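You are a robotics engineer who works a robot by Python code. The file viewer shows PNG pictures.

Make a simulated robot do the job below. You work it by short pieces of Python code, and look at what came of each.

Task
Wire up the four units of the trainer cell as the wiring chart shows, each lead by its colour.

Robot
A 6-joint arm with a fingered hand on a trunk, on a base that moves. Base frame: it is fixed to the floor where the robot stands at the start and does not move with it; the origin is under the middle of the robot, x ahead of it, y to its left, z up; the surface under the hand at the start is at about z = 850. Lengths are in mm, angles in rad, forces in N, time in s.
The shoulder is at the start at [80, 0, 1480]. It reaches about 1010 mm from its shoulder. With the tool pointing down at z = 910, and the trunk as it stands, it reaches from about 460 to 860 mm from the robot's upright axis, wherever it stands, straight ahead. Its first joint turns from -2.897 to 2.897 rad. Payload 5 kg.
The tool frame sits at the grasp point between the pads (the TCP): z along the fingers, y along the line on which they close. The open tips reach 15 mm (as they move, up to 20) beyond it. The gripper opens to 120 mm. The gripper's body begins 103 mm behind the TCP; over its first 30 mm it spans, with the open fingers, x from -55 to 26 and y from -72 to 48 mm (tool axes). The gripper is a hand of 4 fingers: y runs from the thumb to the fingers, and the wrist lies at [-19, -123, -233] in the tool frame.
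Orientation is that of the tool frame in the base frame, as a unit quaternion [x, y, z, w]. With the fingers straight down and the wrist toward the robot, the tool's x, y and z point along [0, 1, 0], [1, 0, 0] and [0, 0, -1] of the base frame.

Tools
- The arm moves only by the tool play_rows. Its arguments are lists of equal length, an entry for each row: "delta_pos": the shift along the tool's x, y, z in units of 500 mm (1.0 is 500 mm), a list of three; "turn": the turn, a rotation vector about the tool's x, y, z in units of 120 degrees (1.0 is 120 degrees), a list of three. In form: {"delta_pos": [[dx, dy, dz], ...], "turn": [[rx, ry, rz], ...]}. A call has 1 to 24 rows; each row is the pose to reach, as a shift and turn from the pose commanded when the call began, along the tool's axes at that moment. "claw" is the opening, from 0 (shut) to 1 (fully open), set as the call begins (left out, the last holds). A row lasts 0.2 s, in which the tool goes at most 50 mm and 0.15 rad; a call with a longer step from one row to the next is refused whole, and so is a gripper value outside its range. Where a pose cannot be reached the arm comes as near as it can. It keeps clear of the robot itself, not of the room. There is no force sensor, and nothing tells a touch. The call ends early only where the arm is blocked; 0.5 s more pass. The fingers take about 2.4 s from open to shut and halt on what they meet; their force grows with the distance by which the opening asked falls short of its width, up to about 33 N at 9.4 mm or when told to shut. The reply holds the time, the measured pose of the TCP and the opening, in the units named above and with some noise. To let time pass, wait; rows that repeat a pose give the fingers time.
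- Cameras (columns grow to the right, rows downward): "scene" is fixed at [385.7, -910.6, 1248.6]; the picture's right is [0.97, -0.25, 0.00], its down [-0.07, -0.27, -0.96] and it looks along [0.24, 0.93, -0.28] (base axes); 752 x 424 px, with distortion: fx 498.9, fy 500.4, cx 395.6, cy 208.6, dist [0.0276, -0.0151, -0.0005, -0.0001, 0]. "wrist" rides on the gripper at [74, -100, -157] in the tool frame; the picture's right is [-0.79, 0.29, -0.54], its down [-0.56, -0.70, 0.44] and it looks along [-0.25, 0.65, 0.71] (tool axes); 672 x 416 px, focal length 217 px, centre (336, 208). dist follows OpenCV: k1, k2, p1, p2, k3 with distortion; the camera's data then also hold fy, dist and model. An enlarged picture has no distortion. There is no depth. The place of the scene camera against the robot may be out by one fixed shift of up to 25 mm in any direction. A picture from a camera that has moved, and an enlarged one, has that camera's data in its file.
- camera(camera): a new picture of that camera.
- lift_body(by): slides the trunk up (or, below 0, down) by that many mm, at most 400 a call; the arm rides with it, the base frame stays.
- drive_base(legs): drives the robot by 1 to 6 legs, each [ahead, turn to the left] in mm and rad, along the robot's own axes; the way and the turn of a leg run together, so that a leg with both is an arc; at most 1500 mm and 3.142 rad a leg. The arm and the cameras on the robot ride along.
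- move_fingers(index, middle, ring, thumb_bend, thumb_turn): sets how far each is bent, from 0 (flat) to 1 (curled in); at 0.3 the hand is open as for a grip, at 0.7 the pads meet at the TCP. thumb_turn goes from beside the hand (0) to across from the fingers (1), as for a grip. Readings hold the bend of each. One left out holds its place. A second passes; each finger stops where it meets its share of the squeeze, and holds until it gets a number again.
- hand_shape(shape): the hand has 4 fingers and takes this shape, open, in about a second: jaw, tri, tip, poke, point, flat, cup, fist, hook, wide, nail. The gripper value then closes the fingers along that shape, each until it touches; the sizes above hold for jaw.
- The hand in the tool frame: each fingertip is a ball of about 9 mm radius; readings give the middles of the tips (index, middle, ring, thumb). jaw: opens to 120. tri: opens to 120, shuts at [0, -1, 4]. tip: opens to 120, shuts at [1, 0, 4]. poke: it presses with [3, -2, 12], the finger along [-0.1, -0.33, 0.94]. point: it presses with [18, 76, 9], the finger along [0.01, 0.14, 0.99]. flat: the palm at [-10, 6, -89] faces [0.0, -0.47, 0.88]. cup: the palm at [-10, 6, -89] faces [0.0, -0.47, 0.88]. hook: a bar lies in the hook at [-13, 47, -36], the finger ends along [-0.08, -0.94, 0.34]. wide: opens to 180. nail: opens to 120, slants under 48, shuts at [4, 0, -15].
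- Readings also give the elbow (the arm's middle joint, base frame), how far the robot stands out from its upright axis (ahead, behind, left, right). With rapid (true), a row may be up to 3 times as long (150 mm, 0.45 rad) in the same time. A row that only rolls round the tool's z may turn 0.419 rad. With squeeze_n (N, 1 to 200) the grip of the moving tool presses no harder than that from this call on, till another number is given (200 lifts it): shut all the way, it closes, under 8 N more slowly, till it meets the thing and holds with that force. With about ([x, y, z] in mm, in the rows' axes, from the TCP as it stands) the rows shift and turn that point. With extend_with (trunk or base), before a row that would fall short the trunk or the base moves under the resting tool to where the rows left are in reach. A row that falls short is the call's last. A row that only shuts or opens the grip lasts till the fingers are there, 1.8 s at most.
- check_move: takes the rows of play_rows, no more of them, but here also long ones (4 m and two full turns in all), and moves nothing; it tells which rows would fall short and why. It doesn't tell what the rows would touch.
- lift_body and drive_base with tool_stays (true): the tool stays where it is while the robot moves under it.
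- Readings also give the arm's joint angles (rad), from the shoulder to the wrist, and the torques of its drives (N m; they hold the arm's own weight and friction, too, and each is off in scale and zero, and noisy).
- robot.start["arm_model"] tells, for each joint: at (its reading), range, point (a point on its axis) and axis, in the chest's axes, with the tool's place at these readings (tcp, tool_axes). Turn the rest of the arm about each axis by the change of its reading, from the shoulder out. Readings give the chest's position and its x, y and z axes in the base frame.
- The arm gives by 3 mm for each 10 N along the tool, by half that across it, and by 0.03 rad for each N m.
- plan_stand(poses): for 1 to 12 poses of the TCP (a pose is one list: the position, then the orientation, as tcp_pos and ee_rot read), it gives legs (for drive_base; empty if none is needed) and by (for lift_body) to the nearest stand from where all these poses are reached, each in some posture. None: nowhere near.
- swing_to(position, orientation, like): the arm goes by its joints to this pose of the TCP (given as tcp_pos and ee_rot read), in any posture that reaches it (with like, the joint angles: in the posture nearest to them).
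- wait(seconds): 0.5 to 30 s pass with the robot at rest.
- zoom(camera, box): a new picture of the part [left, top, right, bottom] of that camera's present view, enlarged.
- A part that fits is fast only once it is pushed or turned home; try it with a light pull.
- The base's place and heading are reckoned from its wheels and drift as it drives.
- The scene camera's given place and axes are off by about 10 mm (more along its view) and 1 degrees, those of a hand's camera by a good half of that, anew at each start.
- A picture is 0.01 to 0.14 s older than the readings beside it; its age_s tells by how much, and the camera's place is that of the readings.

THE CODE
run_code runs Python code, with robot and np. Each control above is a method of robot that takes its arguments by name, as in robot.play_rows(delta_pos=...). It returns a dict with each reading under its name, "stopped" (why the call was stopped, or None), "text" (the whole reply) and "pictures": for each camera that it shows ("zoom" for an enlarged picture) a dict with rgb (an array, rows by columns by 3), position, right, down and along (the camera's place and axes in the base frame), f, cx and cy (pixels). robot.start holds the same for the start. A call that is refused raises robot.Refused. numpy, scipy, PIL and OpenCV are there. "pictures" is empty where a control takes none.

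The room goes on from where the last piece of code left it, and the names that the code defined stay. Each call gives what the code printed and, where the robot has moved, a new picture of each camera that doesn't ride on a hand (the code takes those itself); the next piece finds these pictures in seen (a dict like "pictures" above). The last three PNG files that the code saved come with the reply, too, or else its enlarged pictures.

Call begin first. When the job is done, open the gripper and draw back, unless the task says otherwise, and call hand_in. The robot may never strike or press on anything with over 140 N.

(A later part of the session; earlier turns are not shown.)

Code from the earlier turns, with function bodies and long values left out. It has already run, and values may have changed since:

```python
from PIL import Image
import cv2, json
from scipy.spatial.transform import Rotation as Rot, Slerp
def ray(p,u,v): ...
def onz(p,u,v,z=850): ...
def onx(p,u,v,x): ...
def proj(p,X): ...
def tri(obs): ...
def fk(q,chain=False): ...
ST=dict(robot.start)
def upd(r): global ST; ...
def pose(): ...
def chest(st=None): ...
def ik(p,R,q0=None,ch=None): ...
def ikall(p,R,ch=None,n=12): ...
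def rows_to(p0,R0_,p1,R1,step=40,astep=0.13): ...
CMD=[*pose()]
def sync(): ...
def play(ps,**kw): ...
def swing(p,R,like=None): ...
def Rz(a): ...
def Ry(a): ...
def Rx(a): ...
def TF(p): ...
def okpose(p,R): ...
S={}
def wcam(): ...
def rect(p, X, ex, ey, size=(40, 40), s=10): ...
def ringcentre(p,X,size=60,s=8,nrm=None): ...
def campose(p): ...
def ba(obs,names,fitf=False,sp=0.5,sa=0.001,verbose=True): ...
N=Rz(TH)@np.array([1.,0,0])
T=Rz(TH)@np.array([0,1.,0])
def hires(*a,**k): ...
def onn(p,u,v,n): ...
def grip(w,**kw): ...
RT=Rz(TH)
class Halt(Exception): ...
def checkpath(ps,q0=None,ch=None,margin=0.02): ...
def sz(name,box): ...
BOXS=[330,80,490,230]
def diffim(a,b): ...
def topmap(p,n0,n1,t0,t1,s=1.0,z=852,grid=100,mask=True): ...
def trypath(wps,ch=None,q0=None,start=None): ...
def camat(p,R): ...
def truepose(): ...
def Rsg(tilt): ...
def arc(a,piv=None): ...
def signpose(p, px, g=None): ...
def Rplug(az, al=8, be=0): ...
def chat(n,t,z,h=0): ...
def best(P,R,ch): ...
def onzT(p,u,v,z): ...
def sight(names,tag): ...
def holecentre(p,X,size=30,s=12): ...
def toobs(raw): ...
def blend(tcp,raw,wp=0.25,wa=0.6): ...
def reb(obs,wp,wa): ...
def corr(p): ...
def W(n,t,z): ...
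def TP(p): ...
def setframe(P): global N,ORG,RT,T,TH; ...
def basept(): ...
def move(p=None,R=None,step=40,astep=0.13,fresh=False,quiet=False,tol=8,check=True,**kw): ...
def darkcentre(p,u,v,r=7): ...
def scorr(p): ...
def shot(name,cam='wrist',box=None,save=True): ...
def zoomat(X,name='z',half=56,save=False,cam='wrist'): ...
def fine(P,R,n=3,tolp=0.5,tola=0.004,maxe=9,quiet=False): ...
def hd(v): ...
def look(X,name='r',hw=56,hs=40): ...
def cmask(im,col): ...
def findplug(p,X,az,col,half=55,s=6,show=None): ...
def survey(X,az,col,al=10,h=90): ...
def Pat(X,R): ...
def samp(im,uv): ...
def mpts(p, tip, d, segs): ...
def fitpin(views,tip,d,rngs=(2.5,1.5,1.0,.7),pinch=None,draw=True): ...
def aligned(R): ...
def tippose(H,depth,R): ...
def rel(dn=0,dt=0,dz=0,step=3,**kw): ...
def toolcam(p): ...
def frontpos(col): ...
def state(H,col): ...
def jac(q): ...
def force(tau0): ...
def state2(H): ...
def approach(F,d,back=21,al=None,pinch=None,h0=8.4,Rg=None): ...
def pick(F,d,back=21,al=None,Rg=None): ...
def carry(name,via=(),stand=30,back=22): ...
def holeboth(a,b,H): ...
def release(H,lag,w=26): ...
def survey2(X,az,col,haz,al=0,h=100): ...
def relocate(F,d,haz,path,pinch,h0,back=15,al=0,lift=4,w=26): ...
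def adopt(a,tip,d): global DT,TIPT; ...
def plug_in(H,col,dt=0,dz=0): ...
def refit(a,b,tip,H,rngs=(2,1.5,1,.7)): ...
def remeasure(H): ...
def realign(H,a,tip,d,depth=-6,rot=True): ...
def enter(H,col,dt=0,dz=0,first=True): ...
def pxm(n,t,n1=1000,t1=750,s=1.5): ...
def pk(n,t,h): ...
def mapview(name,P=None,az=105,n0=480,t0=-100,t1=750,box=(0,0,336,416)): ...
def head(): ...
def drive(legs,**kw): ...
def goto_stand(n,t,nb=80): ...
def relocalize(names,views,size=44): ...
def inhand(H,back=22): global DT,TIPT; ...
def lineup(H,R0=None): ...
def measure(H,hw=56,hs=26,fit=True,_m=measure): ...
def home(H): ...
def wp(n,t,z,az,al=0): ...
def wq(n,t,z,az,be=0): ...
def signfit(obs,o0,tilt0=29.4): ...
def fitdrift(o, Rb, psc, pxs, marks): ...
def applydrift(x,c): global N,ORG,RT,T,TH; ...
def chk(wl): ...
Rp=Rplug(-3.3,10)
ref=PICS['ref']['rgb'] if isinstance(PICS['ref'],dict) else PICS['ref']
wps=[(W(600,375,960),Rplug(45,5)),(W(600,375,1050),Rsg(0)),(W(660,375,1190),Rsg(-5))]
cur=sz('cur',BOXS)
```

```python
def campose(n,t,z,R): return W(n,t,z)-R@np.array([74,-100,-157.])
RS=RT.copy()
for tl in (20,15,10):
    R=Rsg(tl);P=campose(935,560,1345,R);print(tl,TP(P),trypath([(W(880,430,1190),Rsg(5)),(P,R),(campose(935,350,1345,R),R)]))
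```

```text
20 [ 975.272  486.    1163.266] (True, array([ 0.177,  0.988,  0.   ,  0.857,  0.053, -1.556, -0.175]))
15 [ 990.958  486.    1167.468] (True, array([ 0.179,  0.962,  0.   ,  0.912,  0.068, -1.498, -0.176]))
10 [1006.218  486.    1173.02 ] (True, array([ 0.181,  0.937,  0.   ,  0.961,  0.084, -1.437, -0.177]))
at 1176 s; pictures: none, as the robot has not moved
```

```python
R=Rsg(15)
move(W(880,430,1190),Rsg(5),tol=12)
tiles=[]
def seat(name):
    p=zoomat(S[name]-N*15,'s_'+name,half=56)
    im=rect(p,S[name]-N*18,-T,-N,(70,80),5).copy();cv2.putText(im,name,(5,390),0,.7,(255,255,255),2);return im
move(campose(935,540,1335,R),R,tol=12);upd(robot.wait(seconds=.5))
tiles+=[seat('OUT'),seat('STOP')]
pa=hires('h16',k=2)
move(campose(935,300,1335,R),R,tol=12);upd(robot.wait(seconds=.5))
tiles+=[seat('WELD'),seat('ROBOT')]
pb=hires('h17',k=2)
Image.fromarray(np.hstack(tiles)).save('r.png')
```

```text
at [ 884.271  431.76  1187.8  ] err [ 4.271  1.76  -2.2  ] ang 0.005 q [-0.063, 0.56, 0.0, 1.742, -0.031, -1.747, 0.045] w 40.0
at [ 996.307  466.732 1156.5  ] err [ 5.349  0.732 -0.968] ang 0.001 q [-0.099, 0.93, 0.0, 0.951, -0.037, -1.501, 0.091] w 40.0
Traceback (most recent call last):
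  File "code178", line 5, in seat
    p=zoomat(S[name]-N*15,'s_'+name,half=56)
  File "code54", line 35, in zoomat
    return shot(name,cam=cam,box=[u-half,v-hh,u+half,v+hh],save=save)
  File "code54", line 27, in shot
    corr(p) if cam=='wrist' else scorr(p)
    ~~~~^^^
  File "code51", line 6, in corr
    if 'raw' not in p: p['raw']=campose(p)
                                ~~~~~~~^^^
TypeError: campose() missing 3 required positional arguments: 't', 'z', and 'R'
at 1180 s; pictures: scene, 2238_zoom.png
```

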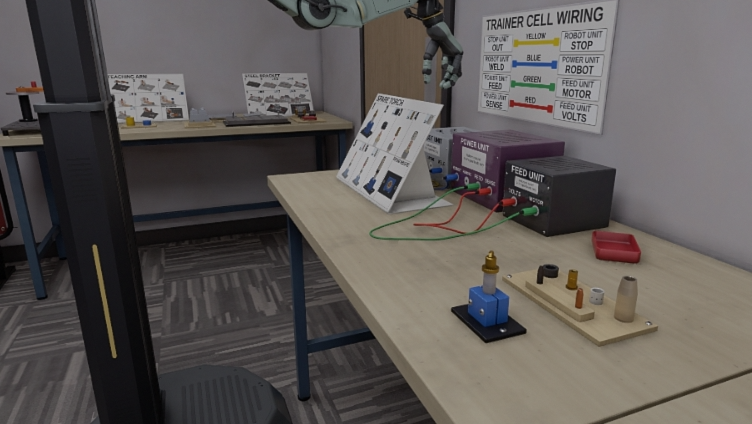

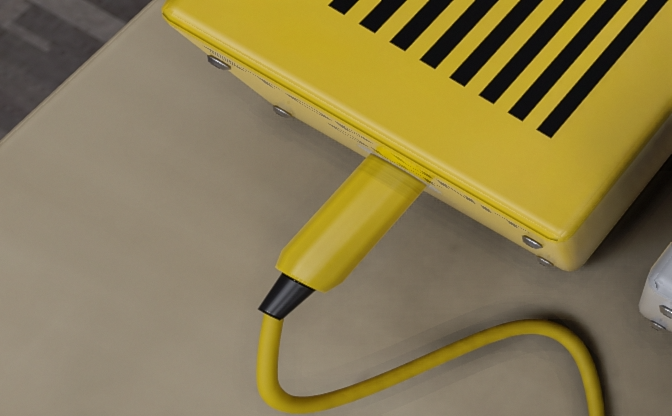

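```python
camat=campose
def campose(p): return np.array(p['position'],float),np.c_[p['right'],p['down'],p['along']].astype(float)
def seat(name):
    p=zoomat(S[name]-N*15,'s_'+name,half=56)
    im=rect(p,S[name]-N*18,-T,-N,(60,80),5.5).copy();cv2.putText(im,name,(5,430),0,.7,(255,255,255),2);return im
tiles=[seat('OUT'),seat('STOP')]
pa=hires('h16',k=2)
move(camat(935,300,1335,R),R,tol=12);upd(robot.wait(seconds=.5))
tiles+=[seat('WELD'),seat('ROBOT')]
pb=hires('h17',k=2)
Image.fromarray(np.hstack(tiles)).save('r.png')
```

```text
at [ 994.657  226.106 1154.6  ] err [ 3.699  0.106 -2.868] ang 0.001 q [0.248, 0.997, 0.0, 0.813, 0.094, -1.436, -0.248] w 40.0
at 1183 s; pictures: scene, h16.png, h17.png, r.png
```

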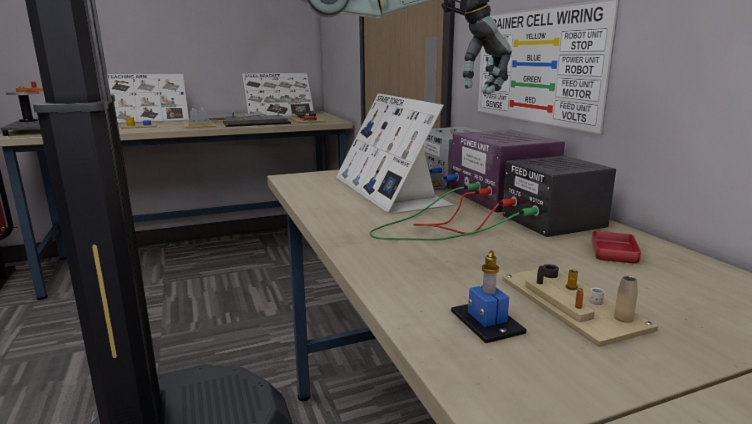

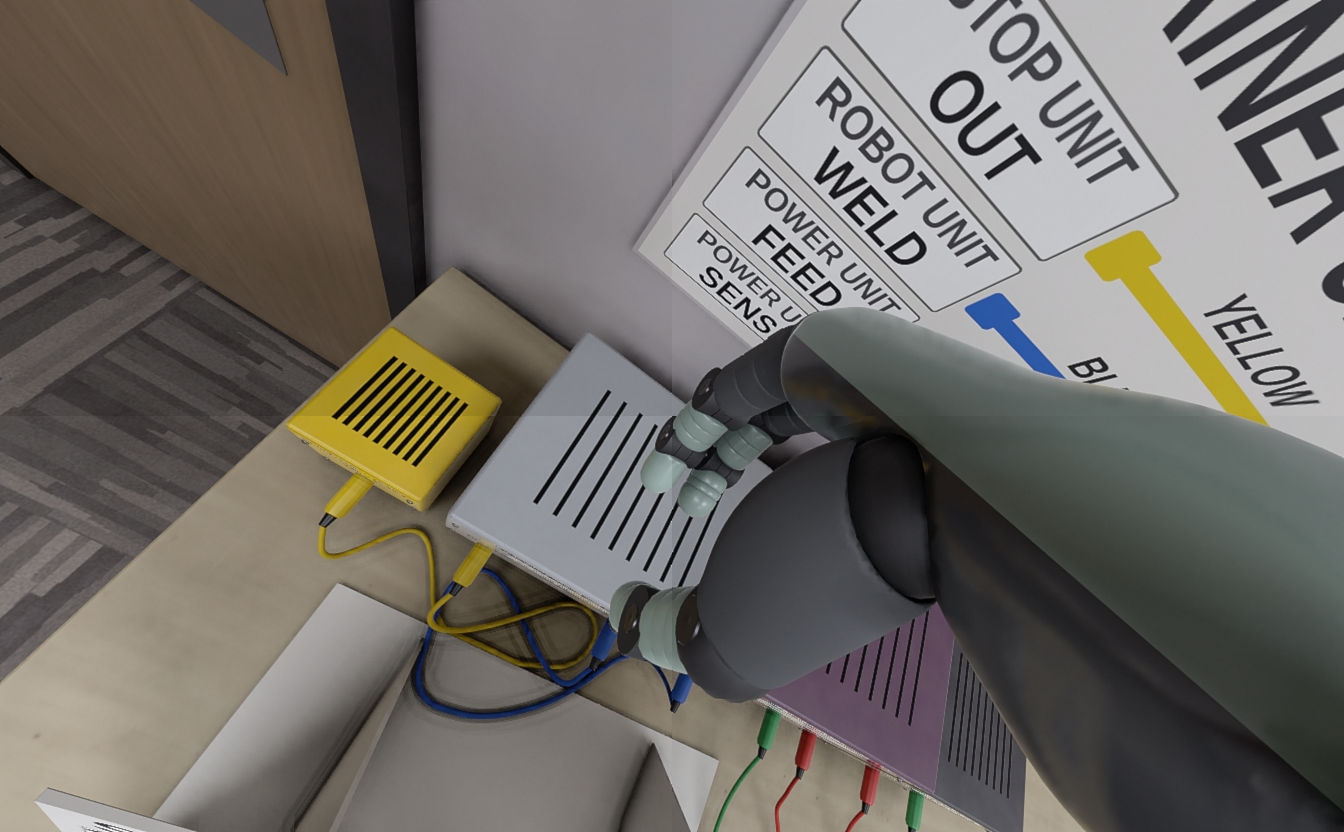

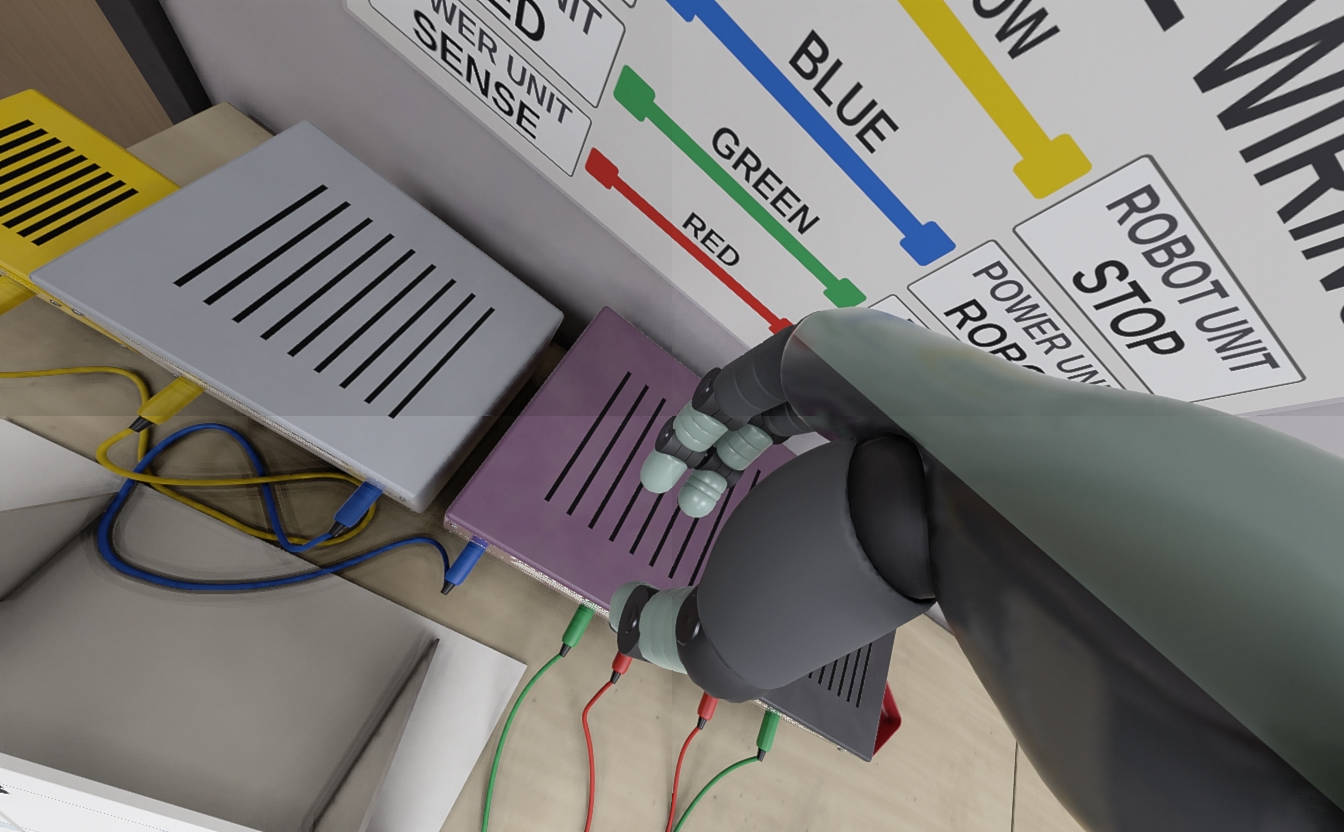

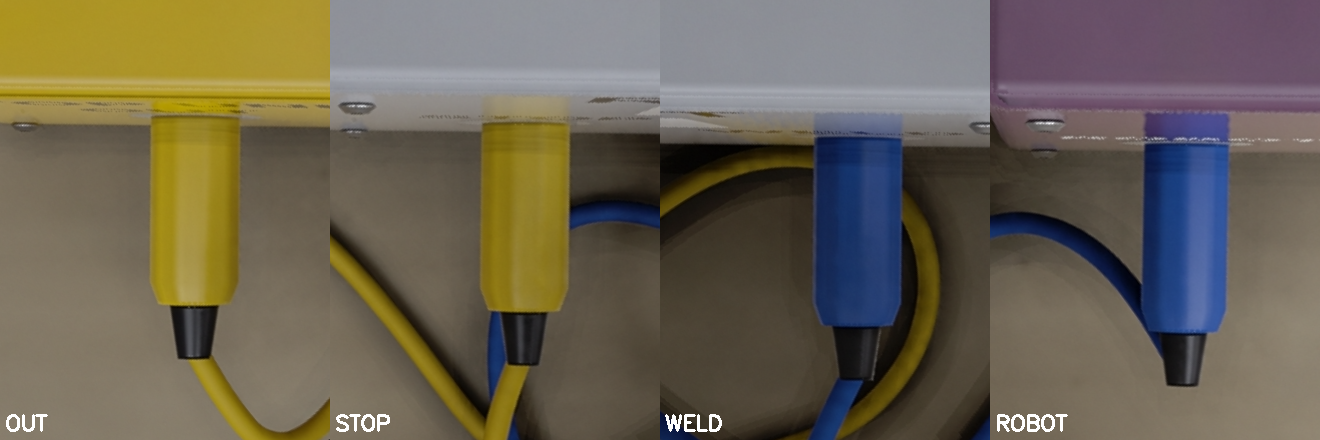

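```python
R2=Rsg(5);P2=camat(925,140,1335,R2);print(TP(P2),trypath([(P2,R2)]))
move(P2,R2,tol=14);upd(robot.wait(seconds=.5))
tiles=[seat(n) for n in ('FEED','SENSE','VOLTS','MOTOR')]
Image.fromarray(np.hstack(tiles)).save('r.png')
shot('sc',cam='scene',box=[420,140,570,224.6]);
```

```text
[1010.936   66.    1169.882] (True, array([ 0.47 ,  1.211,  0.   ,  0.362,  0.278, -1.083, -0.544]))
at [1013.221   66.827 1168.3  ] err [ 2.285  0.827 -1.582] ang 0.006 q [0.468, 1.323, 0.0, 0.117, 0.293, -0.956, -0.579] w 40.0
at 1185 s; pictures: scene, r.png, sc.png
```

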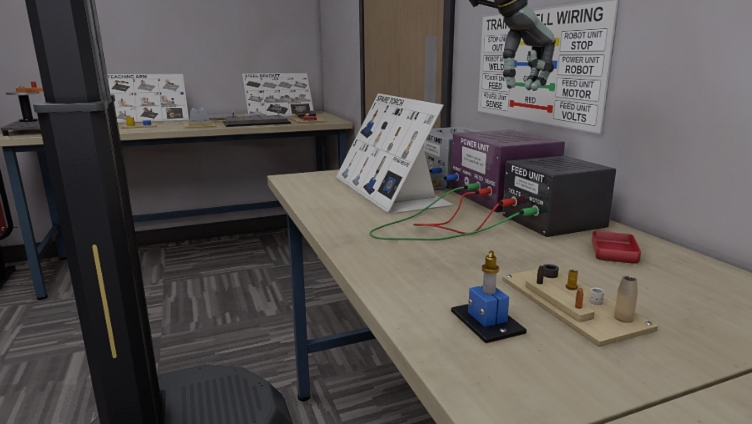

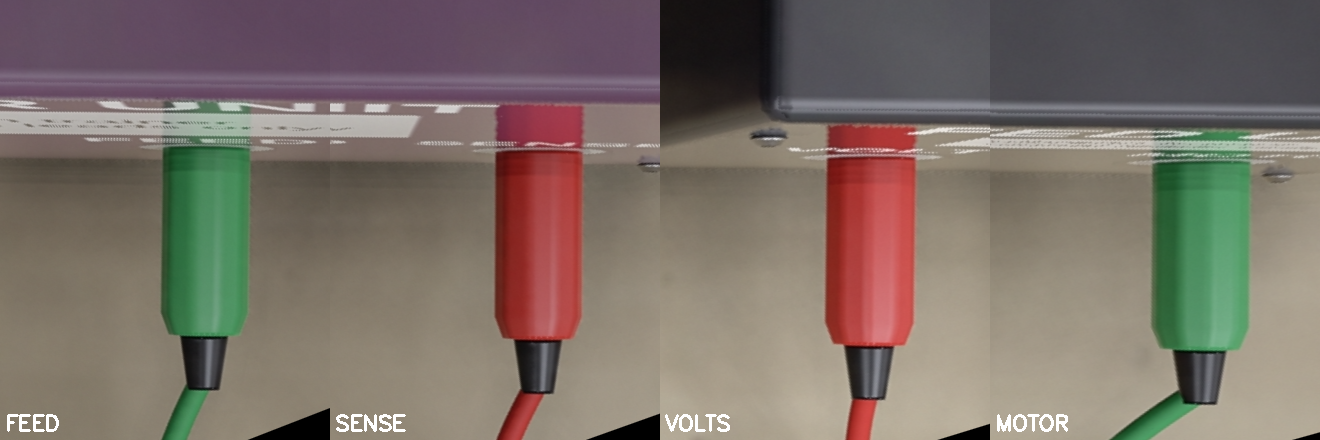

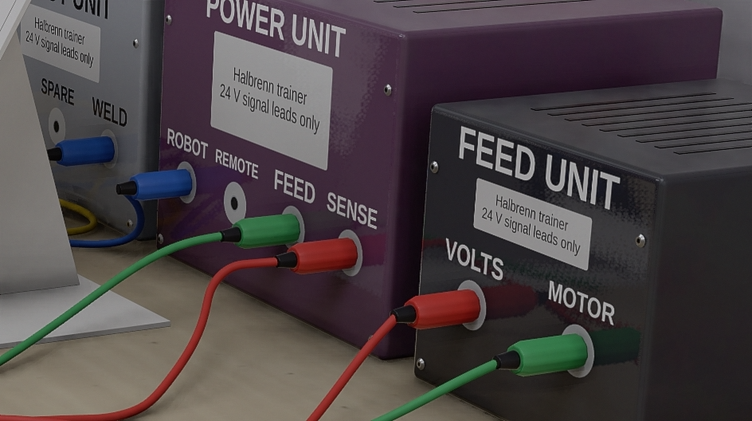

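```python
move(W(900,200,1200),Rsg(0),tol=14,check=False)
move(W(790,380,1210),Rsg(-8),tol=14)
upd(robot.hand_shape(shape='jaw'));sync();grip(120,squeeze_n=200);upd(robot.wait(seconds=1))
drive([[20-basept()[0],0]])
upd(robot.wait(seconds=2))
pf=hires('hf',k=2)
s0=robot.start['pictures']['scene']['rgb'];s1=shot('sc',cam='scene',save=False)['rgb']
Image.fromarray(cv2.resize(diffim(s0,s1),None,fx=1.8,fy=1.8,interpolation=cv2.INTER_CUBIC)).save('r.png')
shot('chart',cam='scene',box=[430,0,670,135]);print(ST['grip_width'])
```

```text
at [1012.006   68.215 1168.   ] err [ 112.006 -131.785  -32.   ] ang 0.091 q [0.464, 1.36, 0.0, 0.035, 0.302, -0.913, -0.592] w 40.0
clock: 1185.6
tcp_pos: [998.5, 217.7, 1168.0]
ee_rot: [0.655, 0.754, -0.034, -0.03]
grip_width: 40.0
shape: tri
bend: [0.56, 0.57, 0.95, 0.57, 1.0]
fingertips: [[10.8, 29.1, 5.3], [-11.1, 29.7, 4.0], [-32.9, -7.5, -65.1], [0.3, -29.2, 3.6]]
joint angles: [0.464, 1.36, 0.0, 0.035, 0.302, -0.913, -0.592]
joint torques: [-1.45, 27.84, 0.57, 7.74, 0.27, 0.8, 0.42]
elbow: [588.6, 291.3, 1511.0]
out of reach, approached as far as the arm can: row 1 (row 1: joint 3 at its end (1 is at the shoulder); short by 30.0 mm and 0.017 rad)
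joints allow a turn about the tool's z of: [0.0, 0.0]
trunk travel left (down, up): [-837.0, 3.0]
robot x, y, heading: [123.5, 410.6, 0.135]
stands out: [915.0, 296.0, 338.0, 387.0]
chest position: [125.3, 410.3, 1556.4]
chest axes: [[0.9905, 0.1378, -0.0001], [-0.1378, 0.9905, 0.0003], [0.0002, -0.0003, 1.0]]
Traceback (most recent call last):
  File "code182", line 1, in <module>
    move(W(900,200,1200),Rsg(0),tol=14,check=False)
    ~~~~^^^^^^^^^^^^^^^^^^^^^^^^^^^^^^^^^^^^^^^^^^^
  File "code53", line 31, in move
    print(r['text']);sync();raise Halt('fell short')
                            ^^^^^^^^^^^^^^^^^^^^^^^^
Halt: fell short
at 1186 s; pictures: scene
```

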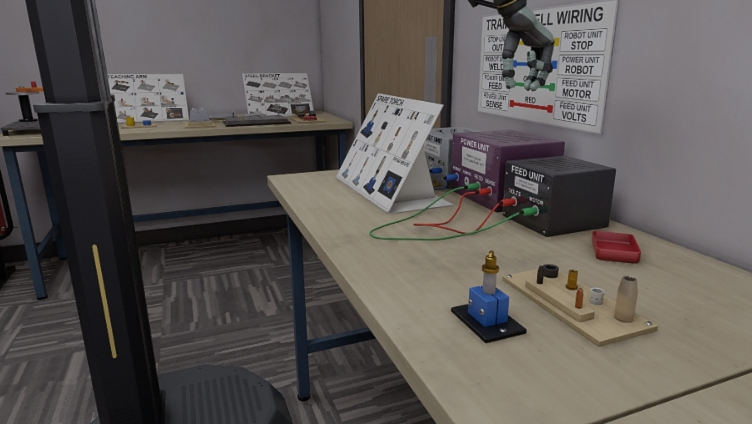

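```python
drive([[20-basept()[0],0]])
Pt=W(770,70,1230);Rt=Rsg(0)
q,e=ik(Pt,Rt,np.array([.45,.9,0,1.1,.3,-1.4,-.45]));print(q,e)
r=upd(robot.swing_to(position=Pt.tolist(),orientation=Rot.from_matrix(Rt).as_quat().tolist(),like=q.tolist()));sync()
print(r['stopped'],TP(CMD[0]),ST['joint angles'])
```

```text
base [ 24.17 384.8    0.  ] head -0.5 None tcp [ 857.758   68.425 1169.3  ] 40.0
[ 0.542  0.843  0.     1.288  0.319 -1.561 -0.458] 9.755245498886885e-13
None [ 770.319   70.219 1229.2  ] [0.543, 0.843, 0.0, 1.292, 0.323, -1.56, -0.454]
at 1191 s; pictures: scene
```

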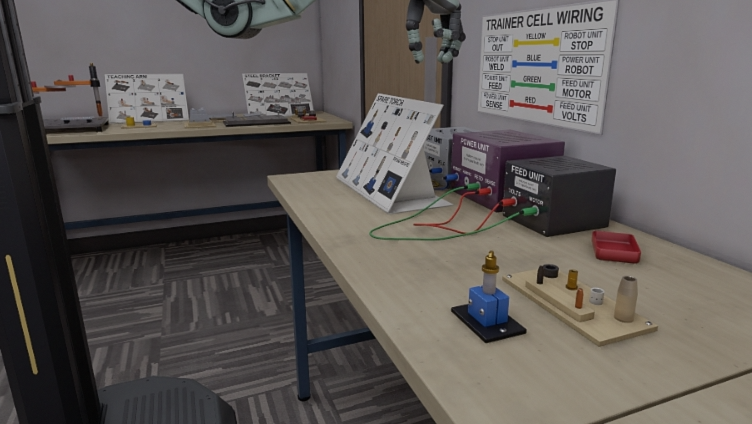

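```python
move(W(600,300,1210),Rsg(-10),tol=14)
upd(robot.hand_shape(shape='jaw'));sync();grip(120,squeeze_n=200);upd(robot.wait(seconds=3))
pf=hires('hf',k=2)
s0=robot.start['pictures']['scene']['rgb'];s1=shot('sc',cam='scene',save=False)['rgb']
Image.fromarray(cv2.resize(diffim(s0,s1),None,fx=1.8,fy=1.8,interpolation=cv2.INTER_CUBIC)).save('r.png')
shot('chart',cam='scene',box=[330,0,750,237]);print(ST['grip_width'])
```

```text
at [ 599.392  298.847 1208.7  ] err [-0.608 -1.153 -1.3  ] ang 0.008 q [0.29, 0.202, 0.0, 2.314, 0.218, -1.716, -0.18] w 40.0
115.3
at 1198 s; pictures: scene, hf.png, r.png, chart.png
```

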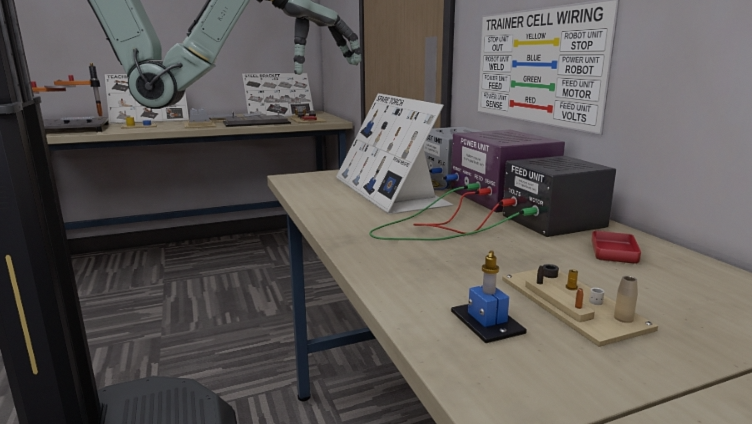

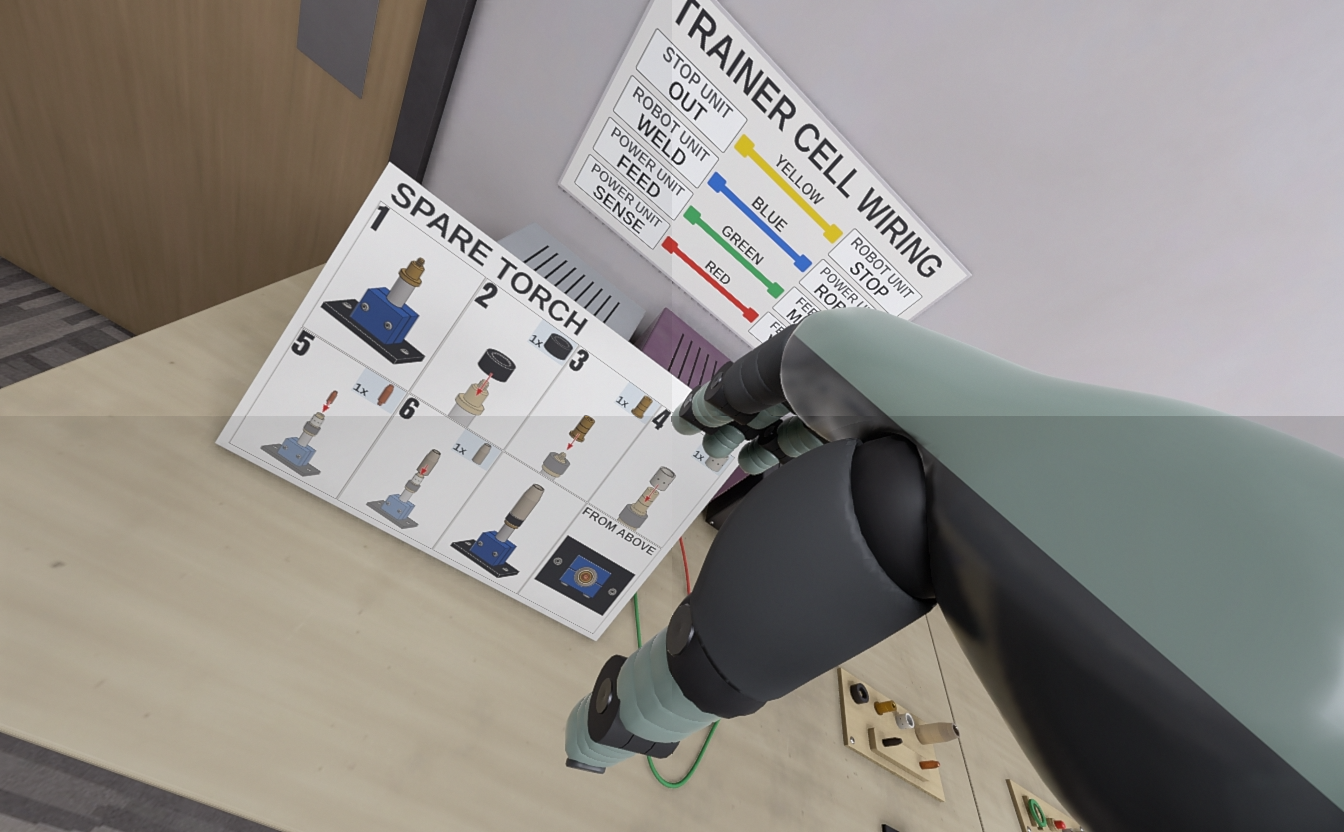

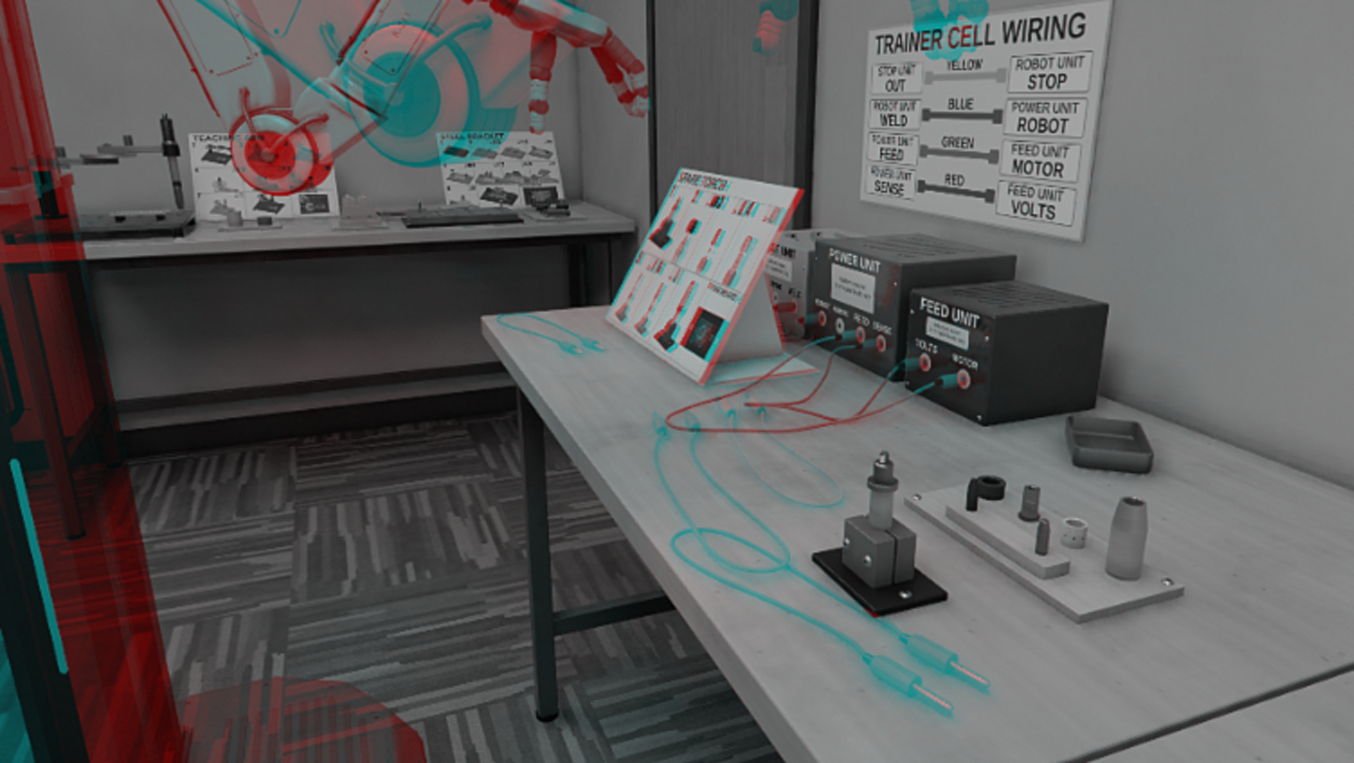

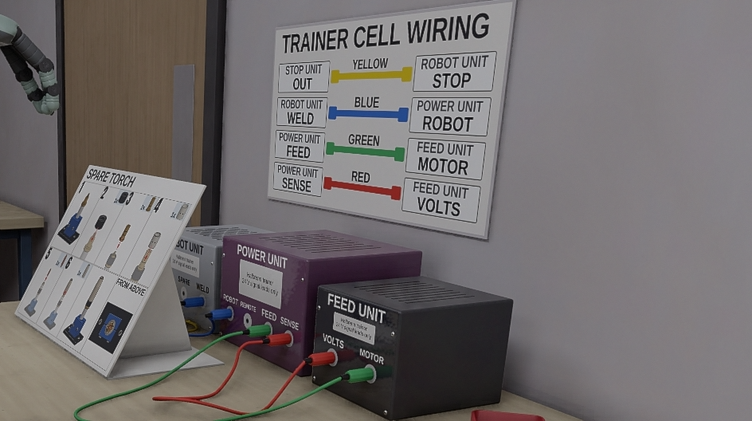

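Request:
hand_in()

```text
Handed in.
```

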